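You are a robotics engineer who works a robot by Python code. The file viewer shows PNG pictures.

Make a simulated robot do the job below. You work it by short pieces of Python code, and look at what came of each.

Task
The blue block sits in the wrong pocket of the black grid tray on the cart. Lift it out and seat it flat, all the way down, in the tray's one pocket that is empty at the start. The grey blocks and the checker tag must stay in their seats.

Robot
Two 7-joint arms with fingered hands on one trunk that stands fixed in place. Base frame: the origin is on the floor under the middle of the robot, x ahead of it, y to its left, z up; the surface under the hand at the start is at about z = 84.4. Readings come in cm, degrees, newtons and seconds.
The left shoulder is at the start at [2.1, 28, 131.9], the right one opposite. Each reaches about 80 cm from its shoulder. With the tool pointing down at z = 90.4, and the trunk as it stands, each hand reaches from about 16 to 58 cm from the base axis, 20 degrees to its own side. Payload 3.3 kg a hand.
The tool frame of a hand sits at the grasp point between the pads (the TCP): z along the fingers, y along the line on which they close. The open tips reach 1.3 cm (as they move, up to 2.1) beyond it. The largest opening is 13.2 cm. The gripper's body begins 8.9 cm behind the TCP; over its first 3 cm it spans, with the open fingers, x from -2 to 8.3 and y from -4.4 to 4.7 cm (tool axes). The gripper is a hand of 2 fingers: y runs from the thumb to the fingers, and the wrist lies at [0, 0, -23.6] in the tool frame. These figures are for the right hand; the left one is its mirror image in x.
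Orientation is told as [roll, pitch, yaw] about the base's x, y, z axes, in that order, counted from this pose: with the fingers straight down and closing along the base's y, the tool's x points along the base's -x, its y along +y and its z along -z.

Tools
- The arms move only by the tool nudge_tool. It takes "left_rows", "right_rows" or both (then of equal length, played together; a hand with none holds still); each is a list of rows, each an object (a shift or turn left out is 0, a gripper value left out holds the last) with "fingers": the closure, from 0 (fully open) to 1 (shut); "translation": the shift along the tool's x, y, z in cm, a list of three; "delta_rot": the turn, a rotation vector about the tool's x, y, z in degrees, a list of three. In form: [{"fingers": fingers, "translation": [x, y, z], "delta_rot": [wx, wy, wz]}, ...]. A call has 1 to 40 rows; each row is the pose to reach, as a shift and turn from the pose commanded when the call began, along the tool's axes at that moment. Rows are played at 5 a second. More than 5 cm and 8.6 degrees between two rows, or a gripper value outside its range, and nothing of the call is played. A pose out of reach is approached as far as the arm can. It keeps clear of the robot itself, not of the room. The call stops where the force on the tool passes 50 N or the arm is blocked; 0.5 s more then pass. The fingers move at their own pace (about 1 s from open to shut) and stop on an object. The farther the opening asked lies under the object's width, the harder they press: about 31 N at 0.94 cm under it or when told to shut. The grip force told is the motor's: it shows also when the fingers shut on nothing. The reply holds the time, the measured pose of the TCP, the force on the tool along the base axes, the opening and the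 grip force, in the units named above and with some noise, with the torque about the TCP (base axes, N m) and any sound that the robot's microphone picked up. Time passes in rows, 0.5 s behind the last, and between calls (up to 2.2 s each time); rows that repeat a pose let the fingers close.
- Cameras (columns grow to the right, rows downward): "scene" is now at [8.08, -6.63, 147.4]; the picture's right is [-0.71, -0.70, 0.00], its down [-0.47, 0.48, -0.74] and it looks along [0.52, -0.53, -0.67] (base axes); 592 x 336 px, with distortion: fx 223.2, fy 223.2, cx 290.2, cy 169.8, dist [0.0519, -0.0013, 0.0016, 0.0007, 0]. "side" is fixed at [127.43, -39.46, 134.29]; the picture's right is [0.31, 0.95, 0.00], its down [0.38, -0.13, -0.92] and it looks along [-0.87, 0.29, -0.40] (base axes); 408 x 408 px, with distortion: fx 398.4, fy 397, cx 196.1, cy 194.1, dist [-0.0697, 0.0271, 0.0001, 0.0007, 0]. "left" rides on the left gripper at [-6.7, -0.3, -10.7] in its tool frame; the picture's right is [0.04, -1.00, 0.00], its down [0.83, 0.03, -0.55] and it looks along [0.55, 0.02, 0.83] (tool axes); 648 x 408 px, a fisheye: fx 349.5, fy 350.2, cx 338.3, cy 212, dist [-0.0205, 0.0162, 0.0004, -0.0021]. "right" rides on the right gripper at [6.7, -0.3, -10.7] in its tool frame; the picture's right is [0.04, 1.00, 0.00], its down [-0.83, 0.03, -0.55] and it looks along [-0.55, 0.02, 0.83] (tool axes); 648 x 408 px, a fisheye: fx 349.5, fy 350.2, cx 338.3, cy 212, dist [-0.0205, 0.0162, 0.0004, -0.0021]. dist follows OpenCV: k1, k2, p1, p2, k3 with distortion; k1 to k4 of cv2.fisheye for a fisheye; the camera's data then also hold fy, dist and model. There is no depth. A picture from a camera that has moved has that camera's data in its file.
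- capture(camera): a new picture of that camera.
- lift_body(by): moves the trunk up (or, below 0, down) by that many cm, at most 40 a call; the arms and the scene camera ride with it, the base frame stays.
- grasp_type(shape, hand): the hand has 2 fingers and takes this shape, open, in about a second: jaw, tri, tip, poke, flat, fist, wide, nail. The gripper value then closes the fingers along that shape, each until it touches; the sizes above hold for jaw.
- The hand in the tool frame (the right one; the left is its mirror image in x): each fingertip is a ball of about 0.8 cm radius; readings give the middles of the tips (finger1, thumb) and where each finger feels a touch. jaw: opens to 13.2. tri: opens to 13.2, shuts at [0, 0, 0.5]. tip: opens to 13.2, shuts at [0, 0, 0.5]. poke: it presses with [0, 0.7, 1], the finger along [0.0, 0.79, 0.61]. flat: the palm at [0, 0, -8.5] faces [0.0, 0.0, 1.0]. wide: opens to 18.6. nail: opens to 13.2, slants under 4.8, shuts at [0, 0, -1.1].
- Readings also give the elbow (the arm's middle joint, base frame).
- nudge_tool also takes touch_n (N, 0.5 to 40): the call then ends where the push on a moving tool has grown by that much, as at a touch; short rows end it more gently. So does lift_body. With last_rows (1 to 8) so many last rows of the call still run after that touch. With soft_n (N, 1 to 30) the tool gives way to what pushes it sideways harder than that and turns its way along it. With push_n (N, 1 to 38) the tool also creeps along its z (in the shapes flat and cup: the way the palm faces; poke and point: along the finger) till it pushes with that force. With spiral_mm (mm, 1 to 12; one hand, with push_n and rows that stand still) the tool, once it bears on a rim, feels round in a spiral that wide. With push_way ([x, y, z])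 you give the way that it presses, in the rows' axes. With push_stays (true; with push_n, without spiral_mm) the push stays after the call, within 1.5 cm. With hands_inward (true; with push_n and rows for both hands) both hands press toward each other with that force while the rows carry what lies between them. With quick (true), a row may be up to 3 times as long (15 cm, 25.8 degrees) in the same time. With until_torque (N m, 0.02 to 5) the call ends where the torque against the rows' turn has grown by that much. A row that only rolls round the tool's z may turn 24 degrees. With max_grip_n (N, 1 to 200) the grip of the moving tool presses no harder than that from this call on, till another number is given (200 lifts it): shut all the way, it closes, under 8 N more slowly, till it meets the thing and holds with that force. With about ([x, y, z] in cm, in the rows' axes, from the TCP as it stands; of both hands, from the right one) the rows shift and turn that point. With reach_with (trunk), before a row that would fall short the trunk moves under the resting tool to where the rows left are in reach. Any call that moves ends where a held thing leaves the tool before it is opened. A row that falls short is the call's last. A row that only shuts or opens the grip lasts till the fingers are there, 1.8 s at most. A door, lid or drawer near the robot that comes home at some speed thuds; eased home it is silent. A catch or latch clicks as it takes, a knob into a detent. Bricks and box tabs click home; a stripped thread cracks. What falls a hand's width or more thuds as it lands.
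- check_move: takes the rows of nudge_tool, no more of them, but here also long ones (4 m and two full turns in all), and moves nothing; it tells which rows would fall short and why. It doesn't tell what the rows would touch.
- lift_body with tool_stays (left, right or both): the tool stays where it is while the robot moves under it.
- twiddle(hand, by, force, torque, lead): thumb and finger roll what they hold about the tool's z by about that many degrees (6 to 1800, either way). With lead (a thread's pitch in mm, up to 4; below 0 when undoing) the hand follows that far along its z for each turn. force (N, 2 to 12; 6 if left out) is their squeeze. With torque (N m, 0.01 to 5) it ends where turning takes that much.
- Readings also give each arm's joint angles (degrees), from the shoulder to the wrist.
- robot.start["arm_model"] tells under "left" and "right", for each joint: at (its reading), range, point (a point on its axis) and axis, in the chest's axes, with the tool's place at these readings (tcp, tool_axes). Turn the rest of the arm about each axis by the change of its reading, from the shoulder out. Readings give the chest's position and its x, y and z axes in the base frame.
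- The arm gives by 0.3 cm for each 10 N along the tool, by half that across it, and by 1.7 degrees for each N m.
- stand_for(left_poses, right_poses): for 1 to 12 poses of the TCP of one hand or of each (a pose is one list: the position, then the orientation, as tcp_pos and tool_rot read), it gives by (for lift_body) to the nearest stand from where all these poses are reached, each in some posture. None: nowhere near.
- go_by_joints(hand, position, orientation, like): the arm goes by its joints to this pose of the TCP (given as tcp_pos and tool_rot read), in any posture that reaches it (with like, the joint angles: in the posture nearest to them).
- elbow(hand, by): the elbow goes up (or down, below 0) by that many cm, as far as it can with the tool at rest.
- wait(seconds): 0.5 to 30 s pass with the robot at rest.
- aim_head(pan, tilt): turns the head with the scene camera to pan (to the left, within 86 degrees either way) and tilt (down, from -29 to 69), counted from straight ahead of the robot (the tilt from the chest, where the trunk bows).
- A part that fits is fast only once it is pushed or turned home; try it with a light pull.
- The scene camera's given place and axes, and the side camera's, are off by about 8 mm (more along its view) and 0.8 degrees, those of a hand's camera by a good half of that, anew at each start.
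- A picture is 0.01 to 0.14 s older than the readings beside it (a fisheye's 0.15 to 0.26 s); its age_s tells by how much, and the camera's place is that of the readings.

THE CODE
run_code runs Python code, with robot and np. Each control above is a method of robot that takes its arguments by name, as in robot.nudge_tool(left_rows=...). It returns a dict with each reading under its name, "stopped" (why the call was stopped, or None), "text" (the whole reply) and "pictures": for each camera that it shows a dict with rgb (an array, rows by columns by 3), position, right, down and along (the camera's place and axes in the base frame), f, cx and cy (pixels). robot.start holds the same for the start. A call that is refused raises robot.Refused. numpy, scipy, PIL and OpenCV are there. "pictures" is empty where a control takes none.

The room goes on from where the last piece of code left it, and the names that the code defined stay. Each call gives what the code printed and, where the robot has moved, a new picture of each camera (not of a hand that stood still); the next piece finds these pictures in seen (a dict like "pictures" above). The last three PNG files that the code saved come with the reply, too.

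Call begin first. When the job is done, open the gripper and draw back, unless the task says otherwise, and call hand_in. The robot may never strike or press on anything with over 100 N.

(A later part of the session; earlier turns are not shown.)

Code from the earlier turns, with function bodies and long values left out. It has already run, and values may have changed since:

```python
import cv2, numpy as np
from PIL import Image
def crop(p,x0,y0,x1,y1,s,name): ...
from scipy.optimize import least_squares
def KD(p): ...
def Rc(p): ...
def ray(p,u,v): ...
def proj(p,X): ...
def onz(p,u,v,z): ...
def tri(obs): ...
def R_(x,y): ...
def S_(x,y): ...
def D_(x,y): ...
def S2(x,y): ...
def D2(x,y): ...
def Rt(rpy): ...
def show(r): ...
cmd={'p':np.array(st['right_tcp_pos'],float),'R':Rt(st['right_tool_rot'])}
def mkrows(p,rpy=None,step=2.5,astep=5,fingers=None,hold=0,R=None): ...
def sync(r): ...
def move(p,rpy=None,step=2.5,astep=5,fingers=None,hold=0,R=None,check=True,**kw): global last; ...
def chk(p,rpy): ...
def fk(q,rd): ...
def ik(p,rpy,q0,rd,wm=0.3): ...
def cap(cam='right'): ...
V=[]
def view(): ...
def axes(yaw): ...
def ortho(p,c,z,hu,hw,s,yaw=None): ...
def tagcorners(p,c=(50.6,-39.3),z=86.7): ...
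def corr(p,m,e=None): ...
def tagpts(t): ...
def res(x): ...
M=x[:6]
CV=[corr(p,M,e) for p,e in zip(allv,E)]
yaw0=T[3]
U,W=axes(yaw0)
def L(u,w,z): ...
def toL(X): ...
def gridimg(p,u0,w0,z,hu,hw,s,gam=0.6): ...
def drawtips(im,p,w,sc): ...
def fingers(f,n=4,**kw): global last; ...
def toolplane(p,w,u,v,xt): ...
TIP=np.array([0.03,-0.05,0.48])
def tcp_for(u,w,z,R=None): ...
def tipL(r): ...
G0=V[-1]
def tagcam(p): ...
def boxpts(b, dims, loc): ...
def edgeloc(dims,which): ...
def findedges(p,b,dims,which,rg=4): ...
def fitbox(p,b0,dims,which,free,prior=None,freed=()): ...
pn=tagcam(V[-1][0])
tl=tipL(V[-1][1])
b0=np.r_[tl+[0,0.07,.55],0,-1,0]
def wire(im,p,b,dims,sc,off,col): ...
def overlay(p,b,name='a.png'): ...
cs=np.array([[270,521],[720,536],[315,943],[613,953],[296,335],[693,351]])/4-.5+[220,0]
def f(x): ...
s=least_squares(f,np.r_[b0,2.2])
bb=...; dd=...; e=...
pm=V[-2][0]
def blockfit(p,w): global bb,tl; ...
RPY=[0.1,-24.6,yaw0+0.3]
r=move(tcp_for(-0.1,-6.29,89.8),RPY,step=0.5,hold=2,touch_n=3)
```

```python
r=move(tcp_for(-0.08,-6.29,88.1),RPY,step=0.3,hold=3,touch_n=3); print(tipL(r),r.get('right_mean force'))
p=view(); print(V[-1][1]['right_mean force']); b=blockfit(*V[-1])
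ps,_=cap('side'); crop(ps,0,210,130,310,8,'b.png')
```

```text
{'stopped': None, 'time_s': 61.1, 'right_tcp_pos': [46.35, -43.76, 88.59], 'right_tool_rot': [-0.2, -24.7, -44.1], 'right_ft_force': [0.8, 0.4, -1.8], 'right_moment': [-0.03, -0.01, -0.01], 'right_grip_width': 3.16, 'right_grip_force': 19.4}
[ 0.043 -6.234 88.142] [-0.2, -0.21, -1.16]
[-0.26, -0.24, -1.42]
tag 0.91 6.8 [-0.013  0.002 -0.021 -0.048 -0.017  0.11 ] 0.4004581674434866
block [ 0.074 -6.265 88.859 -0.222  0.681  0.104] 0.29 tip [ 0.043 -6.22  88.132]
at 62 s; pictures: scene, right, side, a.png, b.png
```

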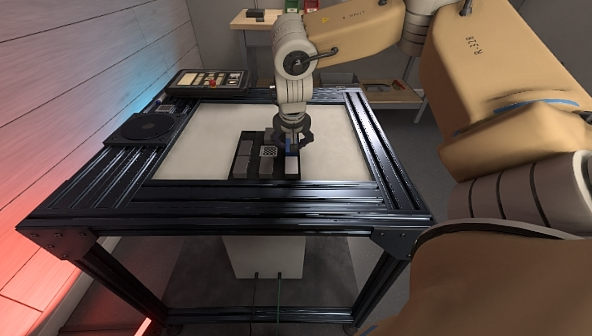

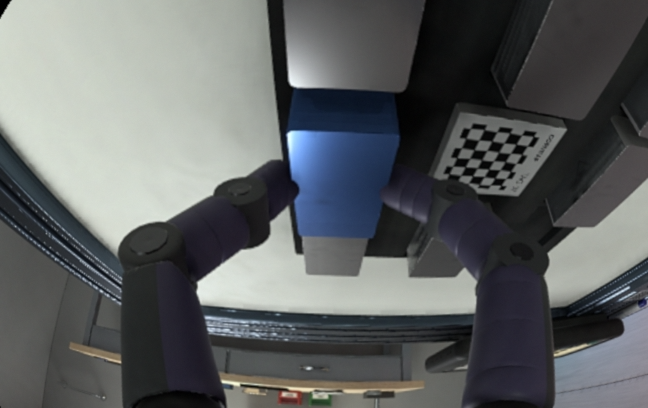

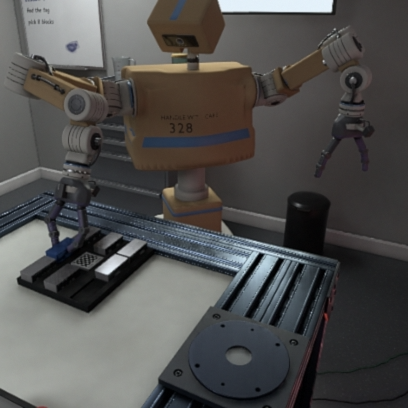

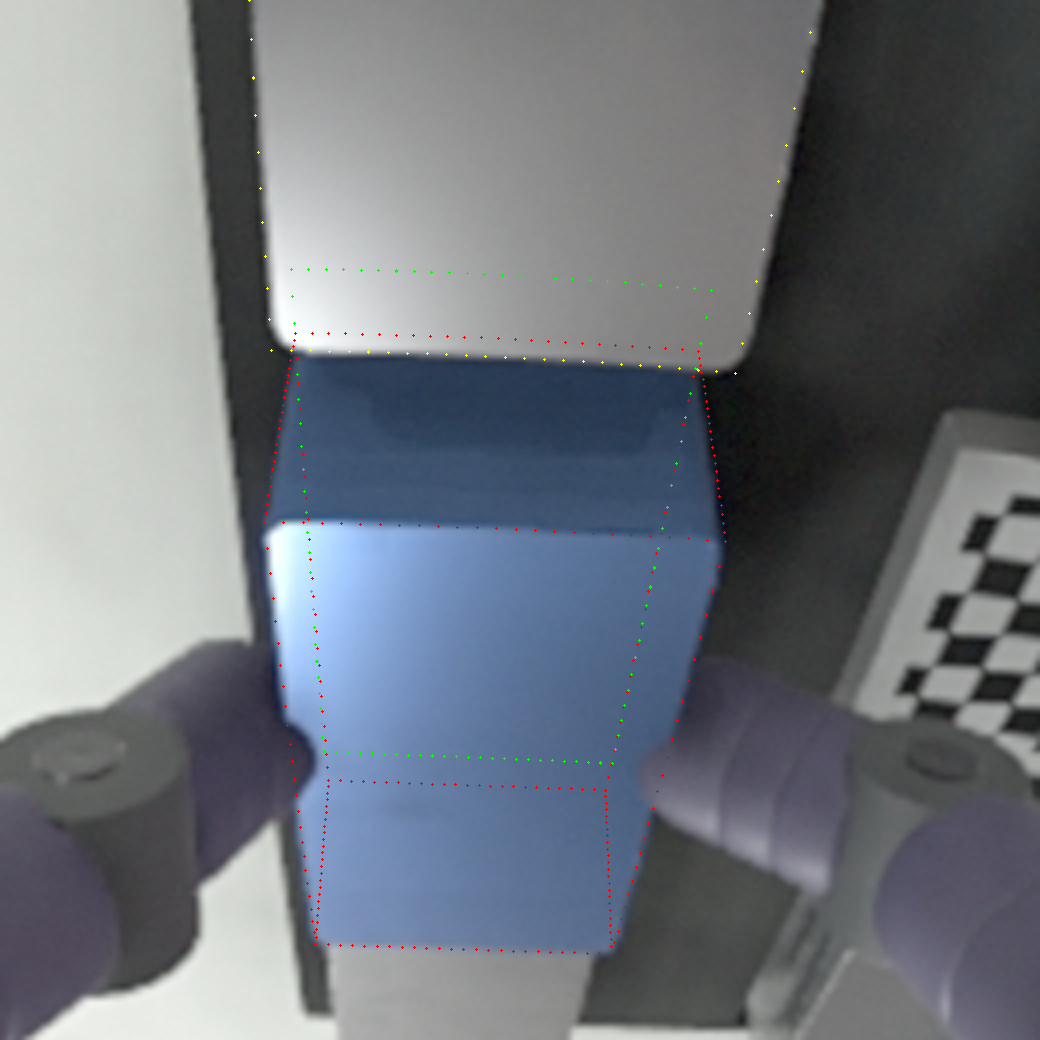

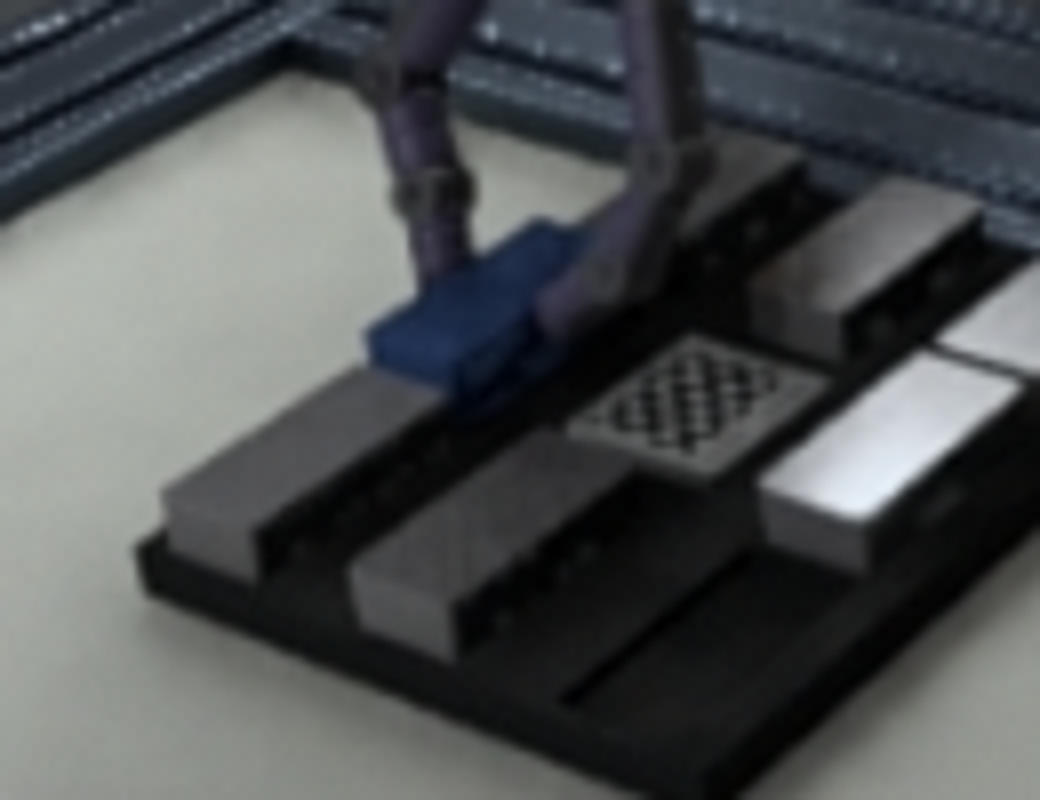

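```python
r=move(tcp_for(-0.14,-6.29,86.95),RPY,step=0.1,hold=3,touch_n=4); print(tipL(r),r.get('right_mean force'),r['text'].split('right_tcp_pos')[1])
p=view(); print(tipL(V[-1][1]),V[-1][1]['right_mean force'])
pc=corr(p,M); Image.fromarray(gridimg(pc,1,-5,87.9,8,6,55,0.7)).save('a.png')
ps,_=cap('side'); crop(ps,0,210,130,310,8,'b.png')
```

```text
{'stopped': "stopped in row 10 (right hand): the force on the tool changed by as much as was asked; the commanded pose now lies on the row's line, as far along as the tool got", 'time_s': 64.1, 'right_tcp_pos': [46.29, -43.73, 88.09], 'right_tool_rot': [-0.2, -24.8, -44.0], 'right_ft_force': [-0.5, 0.0, 0.2], 'right_moment': [0.03, -0.04, -0.02], 'right_grip_width': 3.16, 'right_grip_force': 20.2}
[-0.02  -6.254 87.642] None : [46.29, -43.73, 88.09]
right_tool_rot: [-0.2, -24.8, -44.0]
right_ft_force: [-0.5, 0.0, 0.2]
right_moment: [0.03, -0.04, -0.02]
right_grip_width: 3.16
right_grip_force: 20.2
right_shape: jaw
right_fingertips: [[-0.02, 2.13, 0.39], [0.03, -2.38, 0.41]]
right_touch: [[-0.01, 1.64, 0.4], [-0.01, -1.8, 0.43]]
right_joint angles: [124.9, 45.9, -128.8, 104.1, -74.0, -7.3, 97.7]
right_elbow: [22.6, -47.5, 121.86]
right joints allow a turn about the tool's z of: [70.0, -270.0]
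trunk travel left (down, up): [-40.0, 36.1]
chest position: [1.62, -0.02, 111.79]
chest axes: [[0.9984, 0.0, -0.0561], [0.0, 1.0, 0.0006], [0.0561, -0.0006, 0.9984]]
head pan, tilt: [-45.2, 42.1]
stopped in row 10 (right hand): the force on the tool changed by as much as was asked; the commanded pose now lies on the row's line, as far along as the tool got
[-0.02  -6.254 87.642] [-0.16, -0.12, 0.07]
at 65 s; pictures: scene, right, side, a.png, b.png
```

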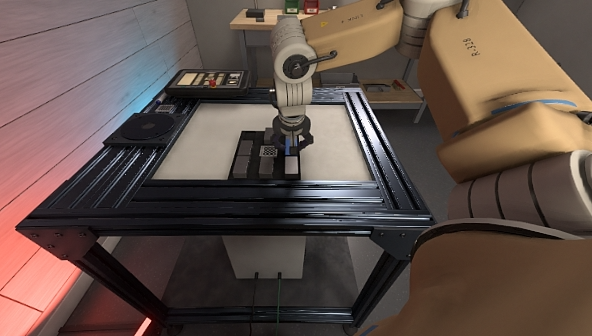

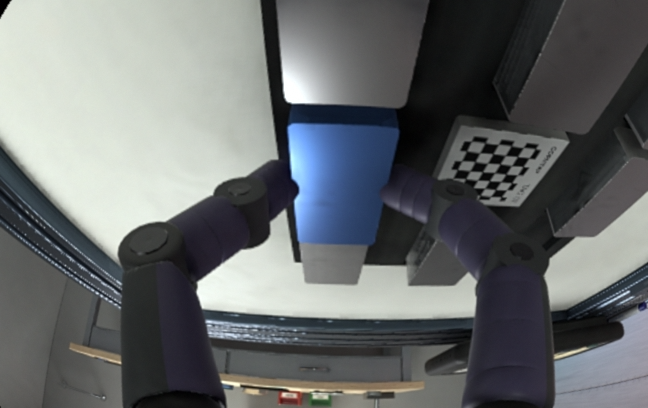

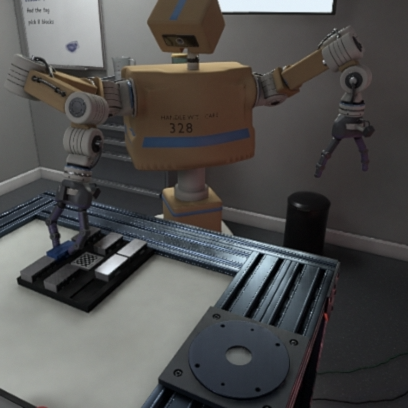

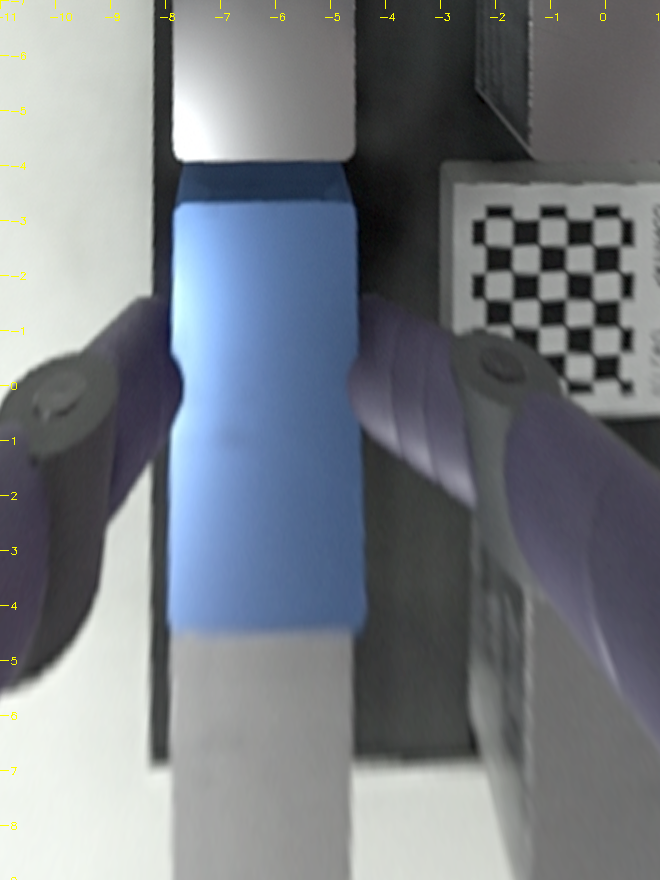

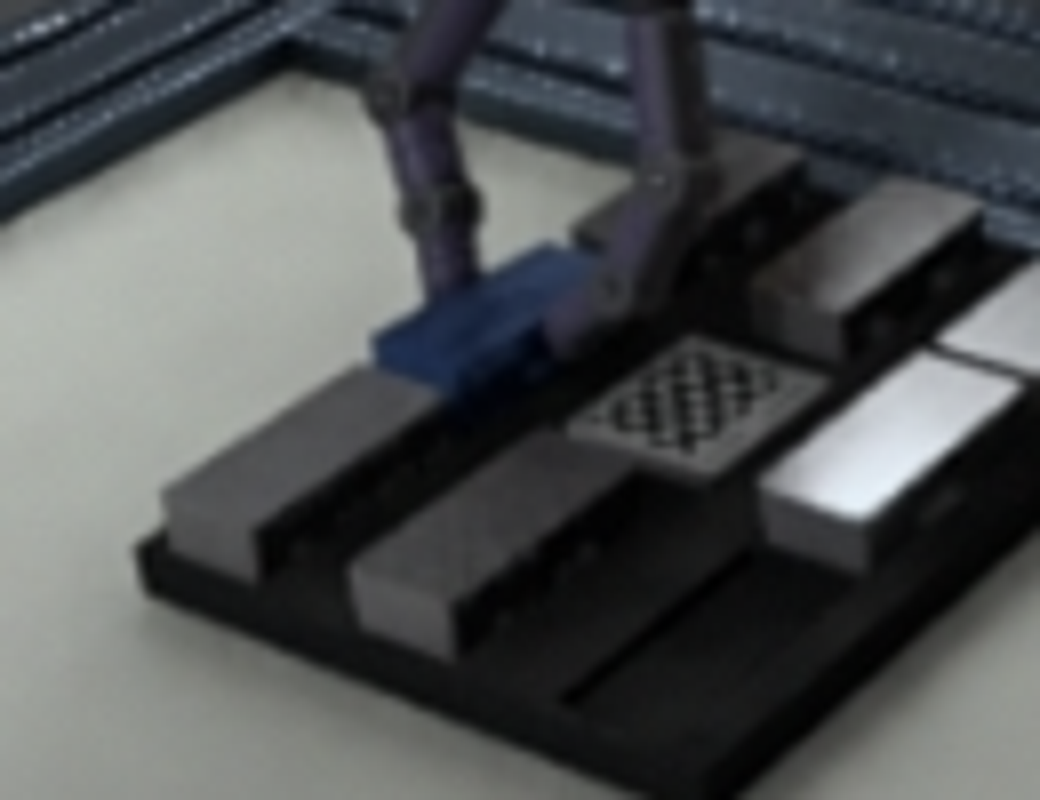

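```python
p,w=V[-1]; pn=tagcam(p)
b,_,e=fitbox(pn,[0,-6.25,88.35,0,-4.5,0],dd,['far','near','l','r'],[0,1,2,3,4,5],prior=np.array([.3,.3,.15,.5,3,1.])); print(b,e)
print([toL(x) for x in boxpts(b,None,[[sx*3.35,sy*1.665,-2.15] for sx in(-1,1) for sy in (-1,1)])])
overlay(pn,b)
# the neighbours seen by the same camera
for nm,b0_,wh in (('near grey',[-7.35,-6.26,87.9,0,0,0],['far']),('far grey',[7.3,-6.26,87.9,0,0,0],['far'])):
    print(nm,fitbox(pn,b0_,dd,wh,[0]))
for i in (0,1,2,3,4,5):
    q=CV[i]; print(i,'near grey far edge',fitbox(q,[-7.35,-6.26,87.9,0,0,0],dd,['far'],[0])[0][0]+3.32,'far grey near edge',fitbox(q,[7.3,-6.26,87.9,0,0,0],dd,['near'],[0])[0][0]-3.32)
```

```text
tag 0.82 4.1 [-0.143 -0.032  0.082 -0.071 -0.     0.13 ] 0.29761730622370464
[-0.134 -6.224 88.404 -0.582 -4.841  0.109] 0.20260466022557136
[array([-3.288, -7.918, 85.996]), array([-3.293, -4.588, 85.962]), array([ 3.388, -7.903, 86.562]), array([ 3.383, -4.573, 86.528])]
near grey (array([-7.304, -6.26 , 87.9  ,  0.   ,  0.   ,  0.   ]), array([6.64 , 3.27 , 2.146]), np.float64(0.26345769212778025))
far grey (array([ 7.395, -6.26 , 87.9  ,  0.   ,  0.   ,  0.   ]), array([6.64 , 3.27 , 2.146]), np.float64(0.2714723016145381))
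0 near grey far edge -3.9717857598454613 far grey near edge 3.9108659690955876
1 near grey far edge -3.999901219013315 far grey near edge 3.875662060709679
2 near grey far edge -3.9622676356483058 far grey near edge 3.906910814946
3 near grey far edge -3.943600979047567 far grey near edge 3.9088132086891973
4 near grey far edge -3.9625802556401077 far grey near edge 3.919628884048049
5 near grey far edge -3.9887033390758986 far grey near edge 3.874968560130706
at 65 s; pictures: a.png
```

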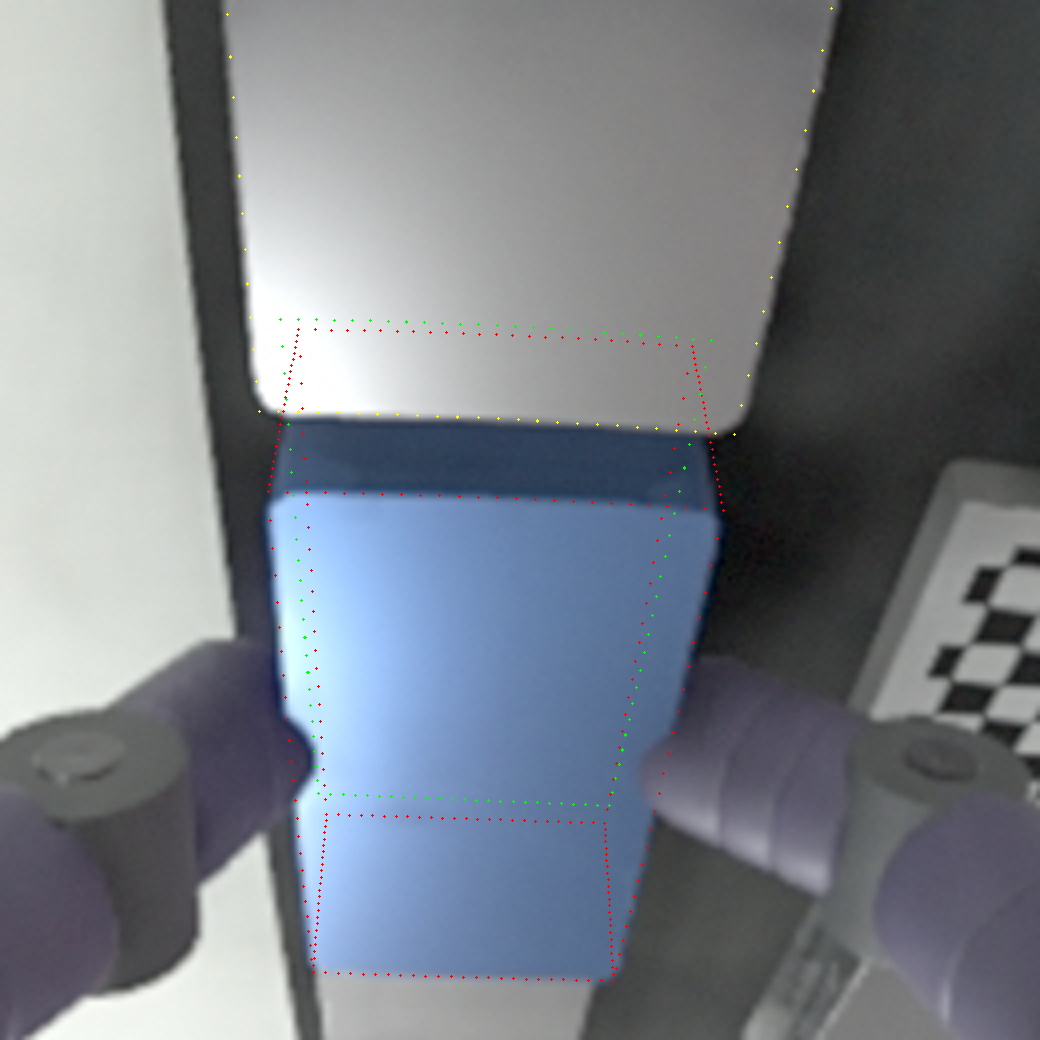

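```python
print(cmd['p'], toL(cmd['p']+cmd['R']@TIP))
r=move(cmd['p']-0.25*U,step=0.06,hold=3,touch_n=4); print(tipL(r),r.get('right_mean force'))
r=move(cmd['p']+[0,0,-0.6],step=0.06,hold=3,touch_n=4); print(tipL(r),r.get('right_mean force'))
p=view(); print(tipL(V[-1][1]),V[-1][1]['right_mean force'])
pc=corr(p,M); Image.fromarray(gridimg(pc,1,-5,87.9,8,6,55,0.7)).save('a.png')
ps,_=cap('side'); crop(ps,0,210,130,310,8,'b.png')
```

```text
[ 46.29 -43.73  88.09] [-0.02  -6.254 87.642]
{'stopped': None, 'time_s': 66.5, 'right_tcp_pos': [46.09, -43.68, 87.98], 'right_tool_rot': [-0.2, -24.8, -44.0], 'right_ft_force': [-0.8, -0.2, -1.2], 'right_moment': [-0.04, -0.02, -0.02], 'right_grip_width': 3.15, 'right_grip_force': 19.5}
[-0.198 -6.359 87.532] [0.24, -0.12, -0.23]
{'stopped': "stopped in row 5 (right hand): the force on the tool changed by as much as was asked; the commanded pose now lies on the row's line, as far along as the tool got", 'time_s': 67.9, 'right_tcp_pos': [46.09, -43.53, 87.94], 'right_tool_rot': [-0.2, -24.8, -44.0], 'right_ft_force': [-0.3, 0.4, -0.3], 'right_moment': [-0.03, -0.02, 0.0], 'right_grip_width': 3.15, 'right_grip_force': 20.0}
[-0.303 -6.252 87.492] None
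[-0.303 -6.252 87.492] [-0.43, 0.26, -0.68]
at 69 s; pictures: scene, side, a.png, b.png
```

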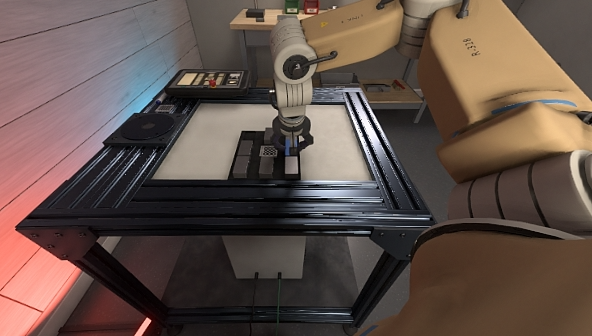

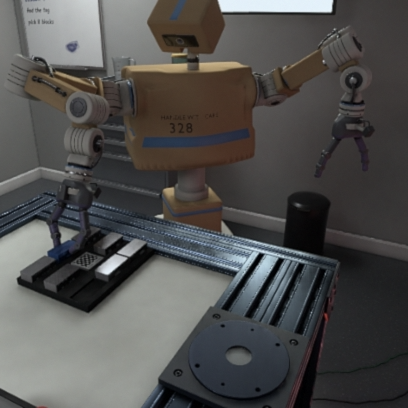

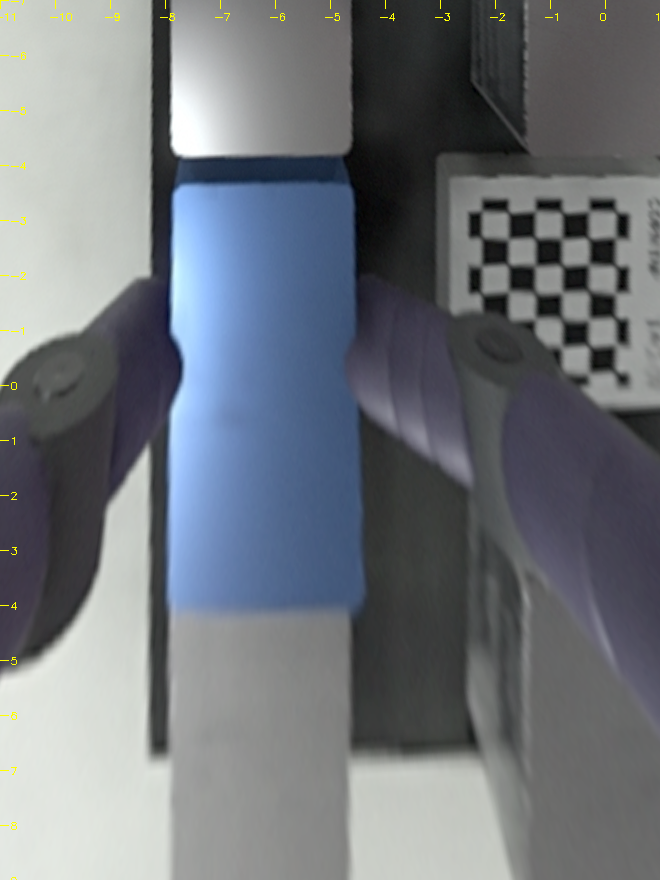

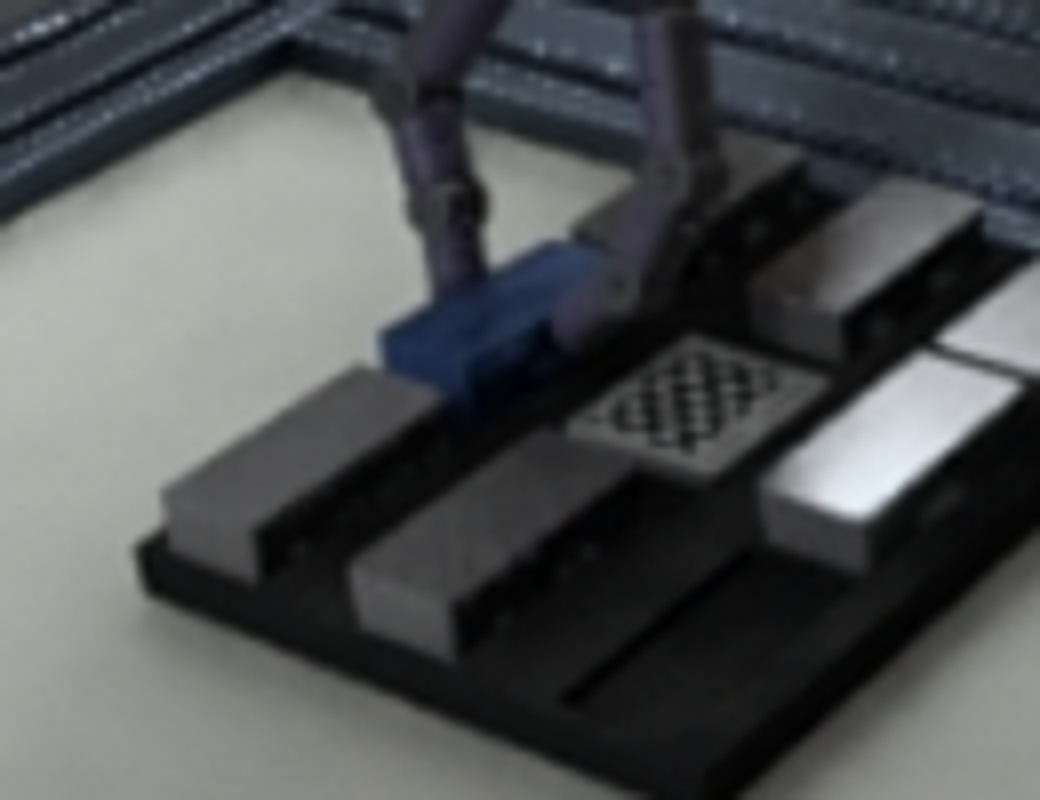

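```python
def FL(r):
    f=r.get('right_mean force',r['right_ft_force']); return np.array([np.dot(f,U),np.dot(f,W),f[2]])
for k in range(3):
    r=move(cmd['p']-0.1*U,step=0.05,hold=4,touch_n=4,check=False); print(tipL(r),FL(r))
    if r['stopped'] or FL(r)[0]>1.2: break
p=view(); print(tipL(V[-1][1]),FL(V[-1][1]))
pc=corr(p,M); Image.fromarray(gridimg(pc,1,-5,87.9,8,6,55,0.7)).save('a.png')
ps,_=cap('side'); crop(ps,0,210,130,310,8,'b.png')
```

```text
{'stopped': None, 'time_s': 69.9, 'right_tcp_pos': [46.09, -43.54, 87.89], 'right_tool_rot': [-0.3, -24.7, -44.1], 'right_ft_force': [0.3, 0.5, -1.8], 'right_moment': [0.01, -0.01, -0.01], 'right_grip_width': 3.15, 'right_grip_force': 19.7}
[-0.297 -6.261 87.442] [-0.233  0.093 -1.32 ]
{'stopped': None, 'time_s': 71.3, 'right_tcp_pos': [46.08, -43.56, 87.93], 'right_tool_rot': [-0.2, -24.7, -44.1], 'right_ft_force': [0.6, -0.1, -1.3], 'right_moment': [-0.04, -0.02, -0.06], 'right_grip_width': 3.15, 'right_grip_force': 20.0}
[-0.29  -6.281 87.482] [ 0.922  0.39  -0.9  ]
{'stopped': None, 'time_s': 72.7, 'right_tcp_pos': [46.06, -43.51, 87.94], 'right_tool_rot': [-0.2, -24.8, -44.3], 'right_ft_force': [2.0, -3.5, -0.4], 'right_moment': [0.0, 0.01, -0.01], 'right_grip_width': 3.15, 'right_grip_force': 20.2}
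[-0.339 -6.26  87.492] [ 3.292 -0.559  0.04 ]
[-0.339 -6.288 87.562] [ 3.341 -0.552 -0.2  ]
at 73 s; pictures: scene, side, a.png, b.png
```

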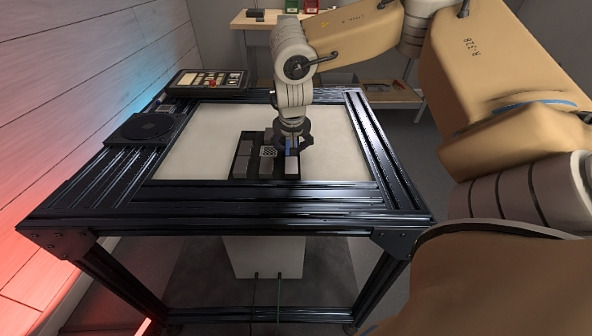

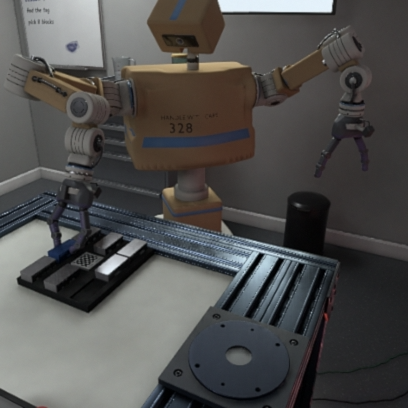

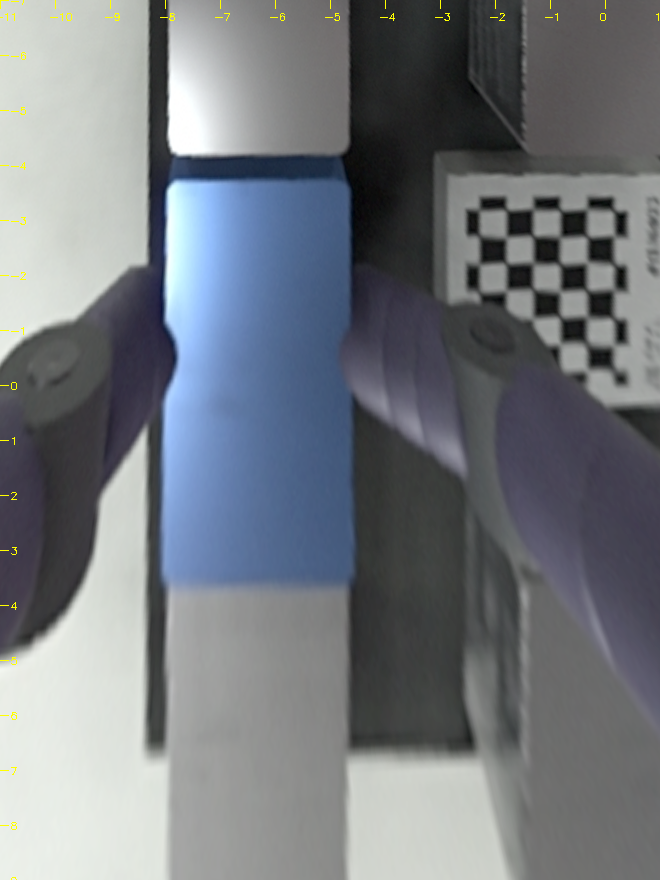

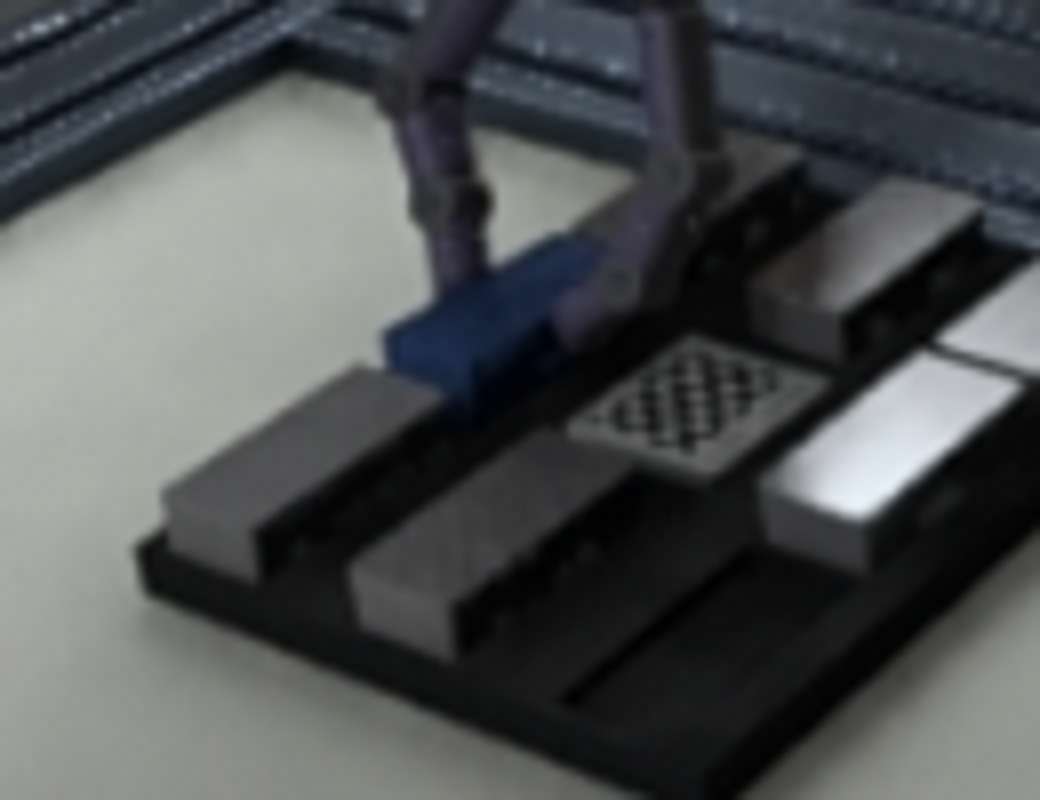

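```python
r=move(cmd['p']+0.09*U,step=0.05,hold=3,check=False); print(tipL(r),FL(r))
for k in range(5):
    r=move(cmd['p']+[0,0,-0.12],step=0.06,hold=4,touch_n=8,check=False); print(tipL(r),FL(r))
    if r['stopped'] or FL(r)[2]>4: break
p=view(); print(tipL(V[-1][1]),FL(V[-1][1]))
pc=corr(p,M); Image.fromarray(gridimg(pc,1,-5,87.9,8,6,55,0.7)).save('a.png')
ps,_=cap('side'); crop(ps,0,210,130,310,8,'b.png')
```

```text
{'stopped': None, 'time_s': 74.4, 'right_tcp_pos': [46.06, -43.53, 88.01], 'right_tool_rot': [-0.2, -24.8, -44.3], 'right_ft_force': [1.9, -2.5, -1.1], 'right_moment': [0.01, -0.02, -0.06], 'right_grip_width': 3.15, 'right_grip_force': 19.8}
[-0.325 -6.274 87.562] [ 3.201 -0.353 -0.69 ]
{'stopped': None, 'time_s': 76.0, 'right_tcp_pos': [46.05, -43.53, 87.86], 'right_tool_rot': [-0.2, -24.8, -44.3], 'right_ft_force': [0.8, -2.1, -0.3], 'right_moment': [-0.04, 0.0, 0.0], 'right_grip_width': 3.13, 'right_grip_force': 19.8}
[-0.332 -6.281 87.412] [ 2.421 -0.603 -0.42 ]
{'stopped': None, 'time_s': 77.6, 'right_tcp_pos': [46.17, -43.48, 87.65], 'right_tool_rot': [-0.2, -24.8, -44.3], 'right_ft_force': [1.7, -2.3, -0.3], 'right_moment': [0.01, 0.02, -0.04], 'right_grip_width': 3.13, 'right_grip_force': 20.2}
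[-0.281 -6.162 87.202] [ 2.637 -0.081 -0.01 ]
{'stopped': None, 'time_s': 79.2, 'right_tcp_pos': [46.19, -43.47, 87.62], 'right_tool_rot': [-0.2, -24.8, -44.3], 'right_ft_force': [0.7, -2.0, 0.7], 'right_moment': [0.01, 0.03, -0.05], 'right_grip_width': 3.15, 'right_grip_force': 20.1}
[-0.274 -6.14  87.172] [ 2.71  -0.824  1.1  ]
{'stopped': None, 'time_s': 80.8, 'right_tcp_pos': [45.93, -43.44, 87.71], 'right_tool_rot': [-0.2, -24.9, -44.3], 'right_ft_force': [0.7, -3.0, 4.4], 'right_moment': [-0.02, -0.01, -0.03], 'right_grip_width': 3.15, 'right_grip_force': 19.7}
[-0.48  -6.302 87.262] [ 3.23  -1.252  3.73 ]
{'stopped': None, 'time_s': 82.4, 'right_tcp_pos': [45.92, -43.45, 87.69], 'right_tool_rot': [-0.2, -24.9, -44.3], 'right_ft_force': [1.4, -2.4, 6.6], 'right_moment': [-0.01, 0.0, -0.04], 'right_grip_width': 3.15, 'right_grip_force': 20.0}
[-0.48  -6.316 87.242] [ 3.256 -0.552  6.24 ]
[-0.48  -6.316 87.242] [ 3.285 -0.453  6.19 ]
at 83 s; pictures: scene, right, side, a.png, b.png
```

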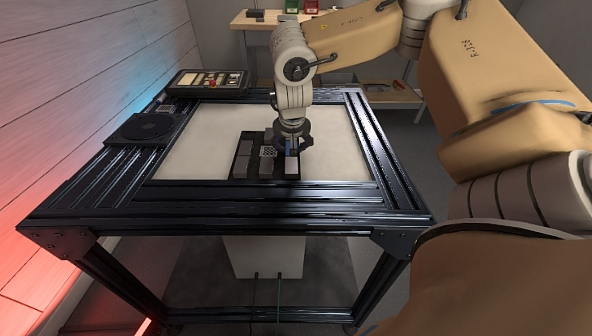

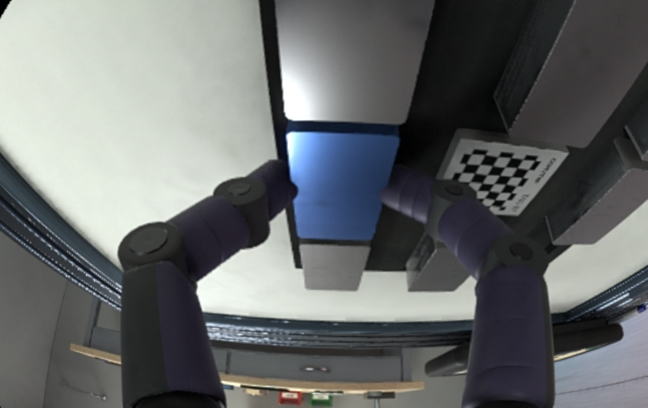

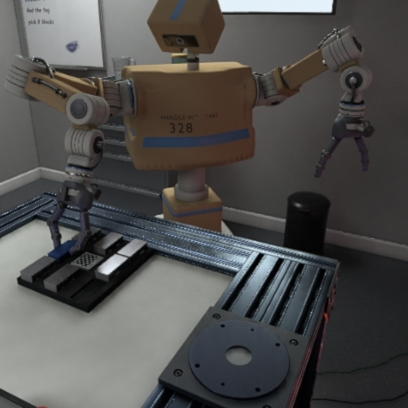

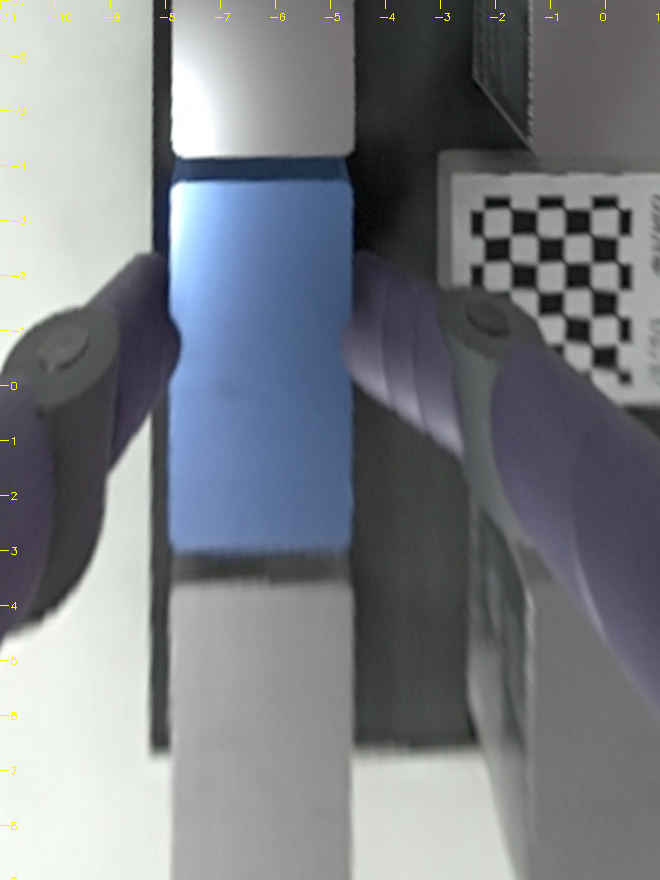

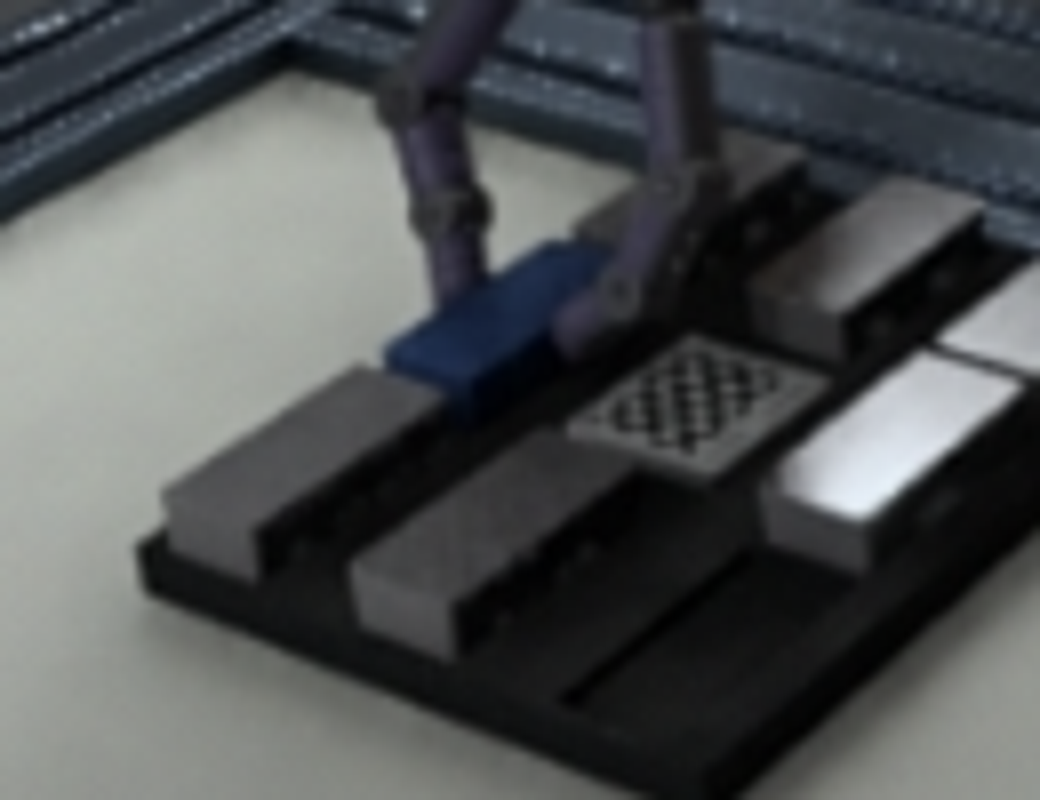

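```python
r=move(cmd['p']+0.12*U+[0,0,0.17],step=0.08,hold=4,check=False); print(tipL(r),FL(r))
r=robot.nudge_tool(right_rows=[{'fingers':f} for f in (0.8,0.75,0.71,0.68,0.66,0.66,0.66,0.66)]); show(r); print(r['right_fingertips'],r.get('right_touch'),FL(r))
if r['right_grip_width']>4.1:
    r=move(cmd['p']+[0,0,2.5],step=0.4,hold=1,touch_n=4); print(tipL(r),FL(r))
    r=move(cmd['p']+[0,0,4.5],step=1.0,hold=1); print(tipL(r),FL(r))
p=view()
```

```text
{'stopped': None, 'time_s': 84.5, 'right_tcp_pos': [45.93, -43.46, 87.71], 'right_tool_rot': [-0.2, -24.8, -44.3], 'right_ft_force': [1.4, 0.3, 3.9], 'right_moment': [0.02, -0.03, -0.06], 'right_grip_width': 3.15, 'right_grip_force': 20.2}
[-0.466 -6.316 87.262] [0.778 0.023 3.79 ]
{'stopped': None, 'time_s': 87.1, 'right_tcp_pos': [46.15, -43.57, 87.57], 'right_tool_rot': [-0.2, -24.6, -44.1], 'right_ft_force': [-0.3, -0.3, 0.1], 'right_moment': [0.0, 0.0, 0.04], 'right_grip_width': 4.5, 'right_grip_force': 0.0}
[[-0.05, 2.95, 0.42], [-0.01, -3.11, 0.55]] None [-0.09   0.319  0.37 ]
{'stopped': None, 'time_s': 88.9, 'right_tcp_pos': [46.08, -43.61, 90.05], 'right_tool_rot': [-0.2, -24.6, -44.1], 'right_ft_force': [-0.1, -0.2, 0.7], 'right_moment': [0.03, -0.04, 0.01], 'right_grip_width': 4.51, 'right_grip_force': 0.0}
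[-0.256 -6.317 89.601] [ 0.069 -0.213  0.7  ]
{'stopped': None, 'time_s': 90.3, 'right_tcp_pos': [46.14, -43.63, 94.62], 'right_tool_rot': [-0.2, -24.8, -44.2], 'right_ft_force': [-0.2, 0.0, -0.3], 'right_moment': [-0.02, 0.03, -0.02], 'right_grip_width': 4.51, 'right_grip_force': 0.0}
[-0.197 -6.289 94.172] [-0.142 -0.14  -0.3  ]
at 91 s; pictures: scene, right, side
```

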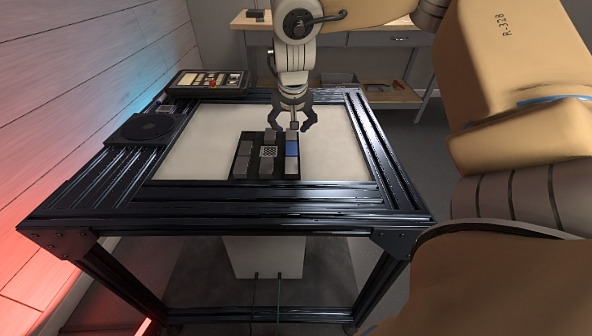

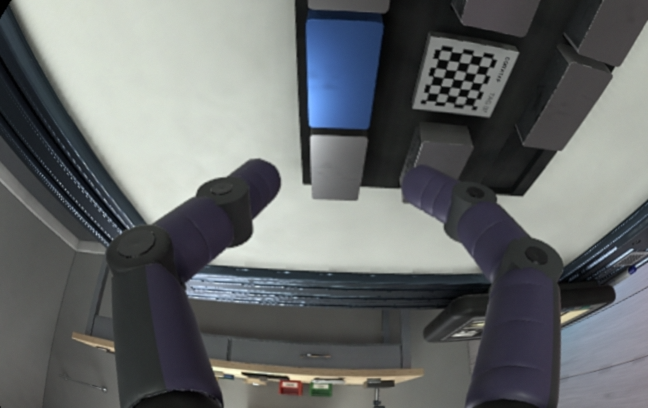

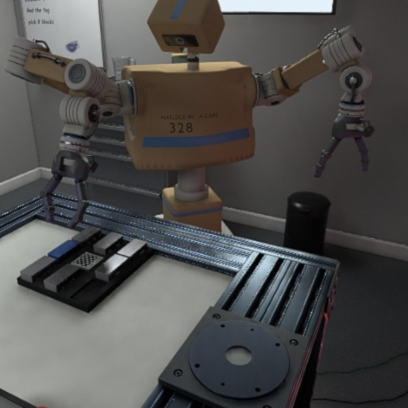

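```python
r=move([46,-41,97],[0,-20,-44],fingers=0,hold=3)
out=[]
for pos,rpy in (([49,-34,96],[0,-20,-44]),([39,-45,96],[0,-20,-44])):
    move(pos,rpy); p=view(); q=tagcam(p); out.append(gridimg(q,0,0,87.9,12,10,32))
    print(toL(q['position']))
Image.fromarray(np.hstack(out)).save('a.png')
r=move([41,-41,104],[0,-20,-44])
ps,_=cap('side'); crop(ps,0,210,170,330,6,'b.png')
```

```text
{'stopped': None, 'time_s': 92.3, 'right_tcp_pos': [46.12, -41.16, 97.09], 'right_tool_rot': [0.1, -20.0, -44.2], 'right_ft_force': [-1.2, -0.6, -0.4], 'right_moment': [0.04, 0.03, 0.02], 'right_grip_width': 13.21, 'right_grip_force': 0.0}
{'stopped': None, 'time_s': 93.6, 'right_tcp_pos': [49.12, -34.18, 96.03], 'right_tool_rot': [0.1, -20.1, -44.3], 'right_ft_force': [-0.1, 0.0, 0.6], 'right_moment': [-0.01, 0.04, -0.02], 'right_grip_width': 13.17, 'right_grip_force': 0.0}
tag 0.97 4.0 [-0.003  0.01   0.027  0.019 -0.148 -0.047] 0.17601625738323967
[-14.574   1.998 104.064]
{'stopped': None, 'time_s': 95.8, 'right_tcp_pos': [39.01, -45.27, 95.89], 'right_tool_rot': [0.4, -20.0, -44.3], 'right_ft_force': [-0.4, 0.7, 0.0], 'right_moment': [-0.05, 0.01, 0.03], 'right_grip_width': 13.17, 'right_grip_force': 0.0}
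tag 0.97 3.8 [-0.015 -0.05   0.026  0.046  0.029  0.016] 0.17316554743583418
[-14.041 -12.796 104.058]
{'stopped': None, 'time_s': 97.7, 'right_tcp_pos': [41.02, -41.1, 103.98], 'right_tool_rot': [0.2, -19.9, -44.3], 'right_ft_force': [-0.5, 1.4, 0.0], 'right_moment': [0.0, -0.01, 0.02], 'right_grip_width': 13.17, 'right_grip_force': 0.0}
at 98 s; pictures: scene, right, side, a.png, b.png
```

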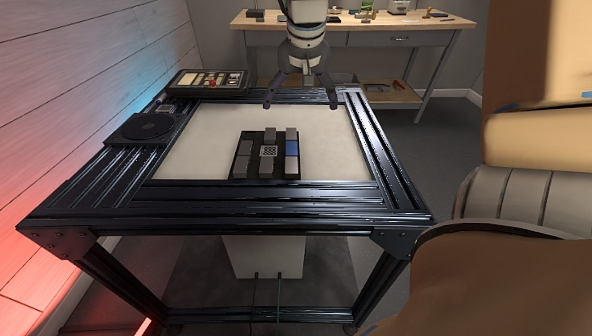

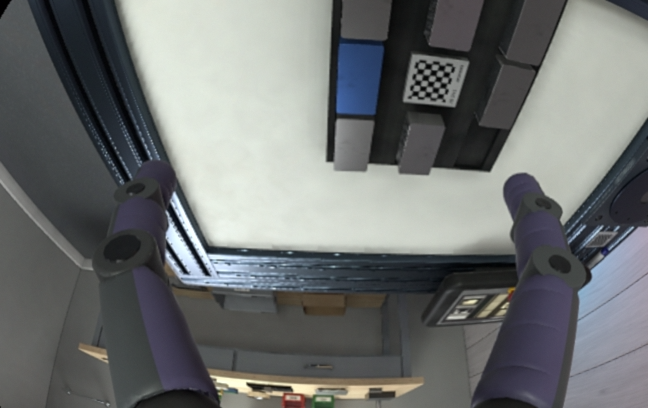

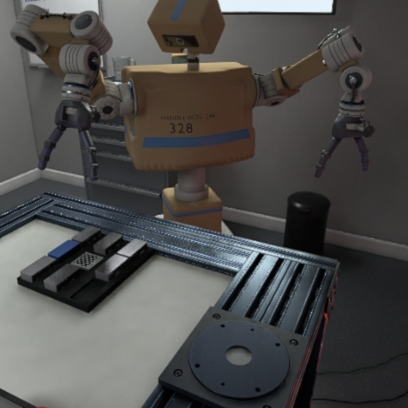

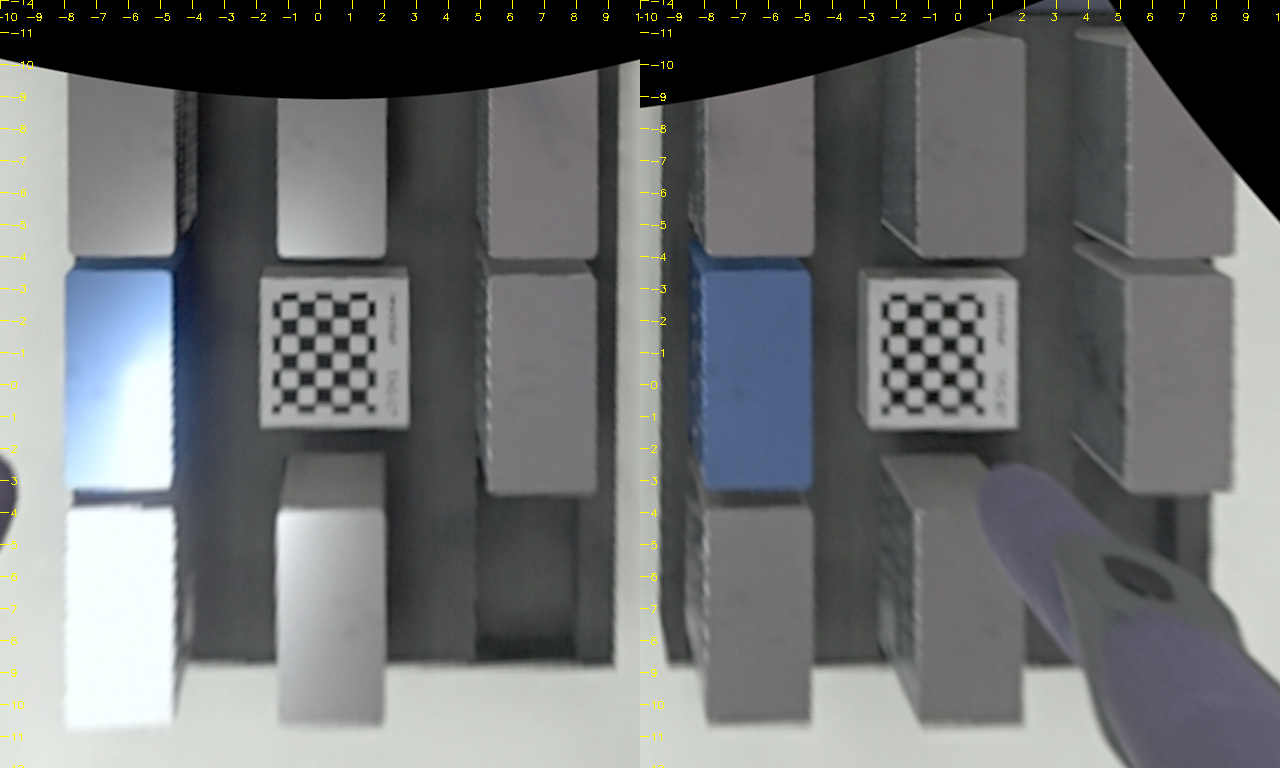

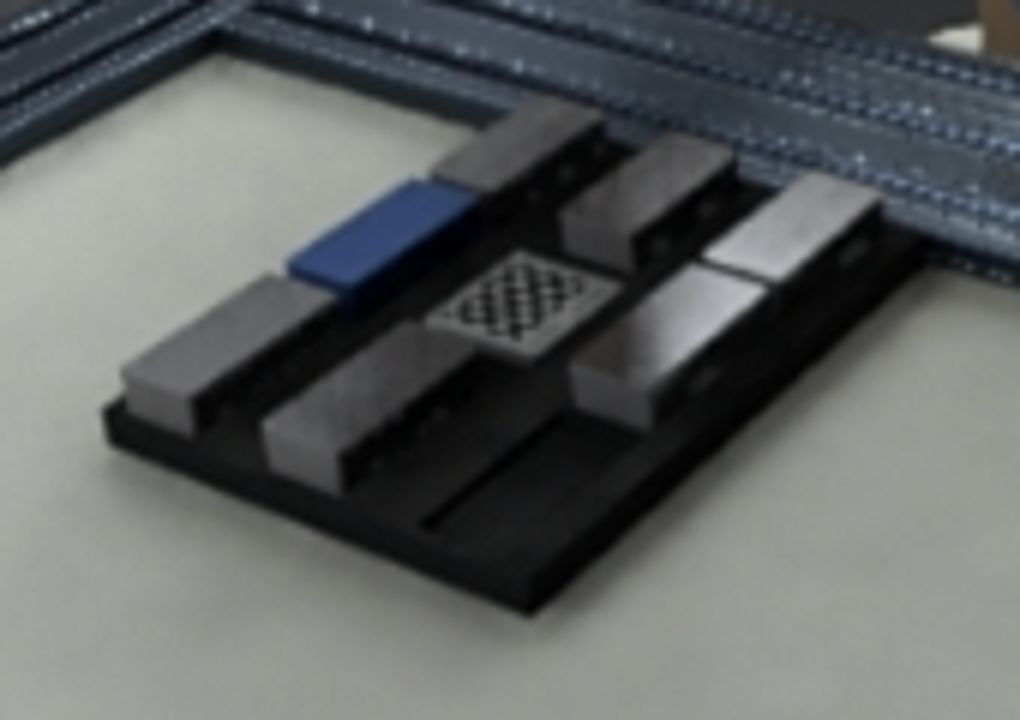

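Request:
hand_in()

```text
Handed in.
```

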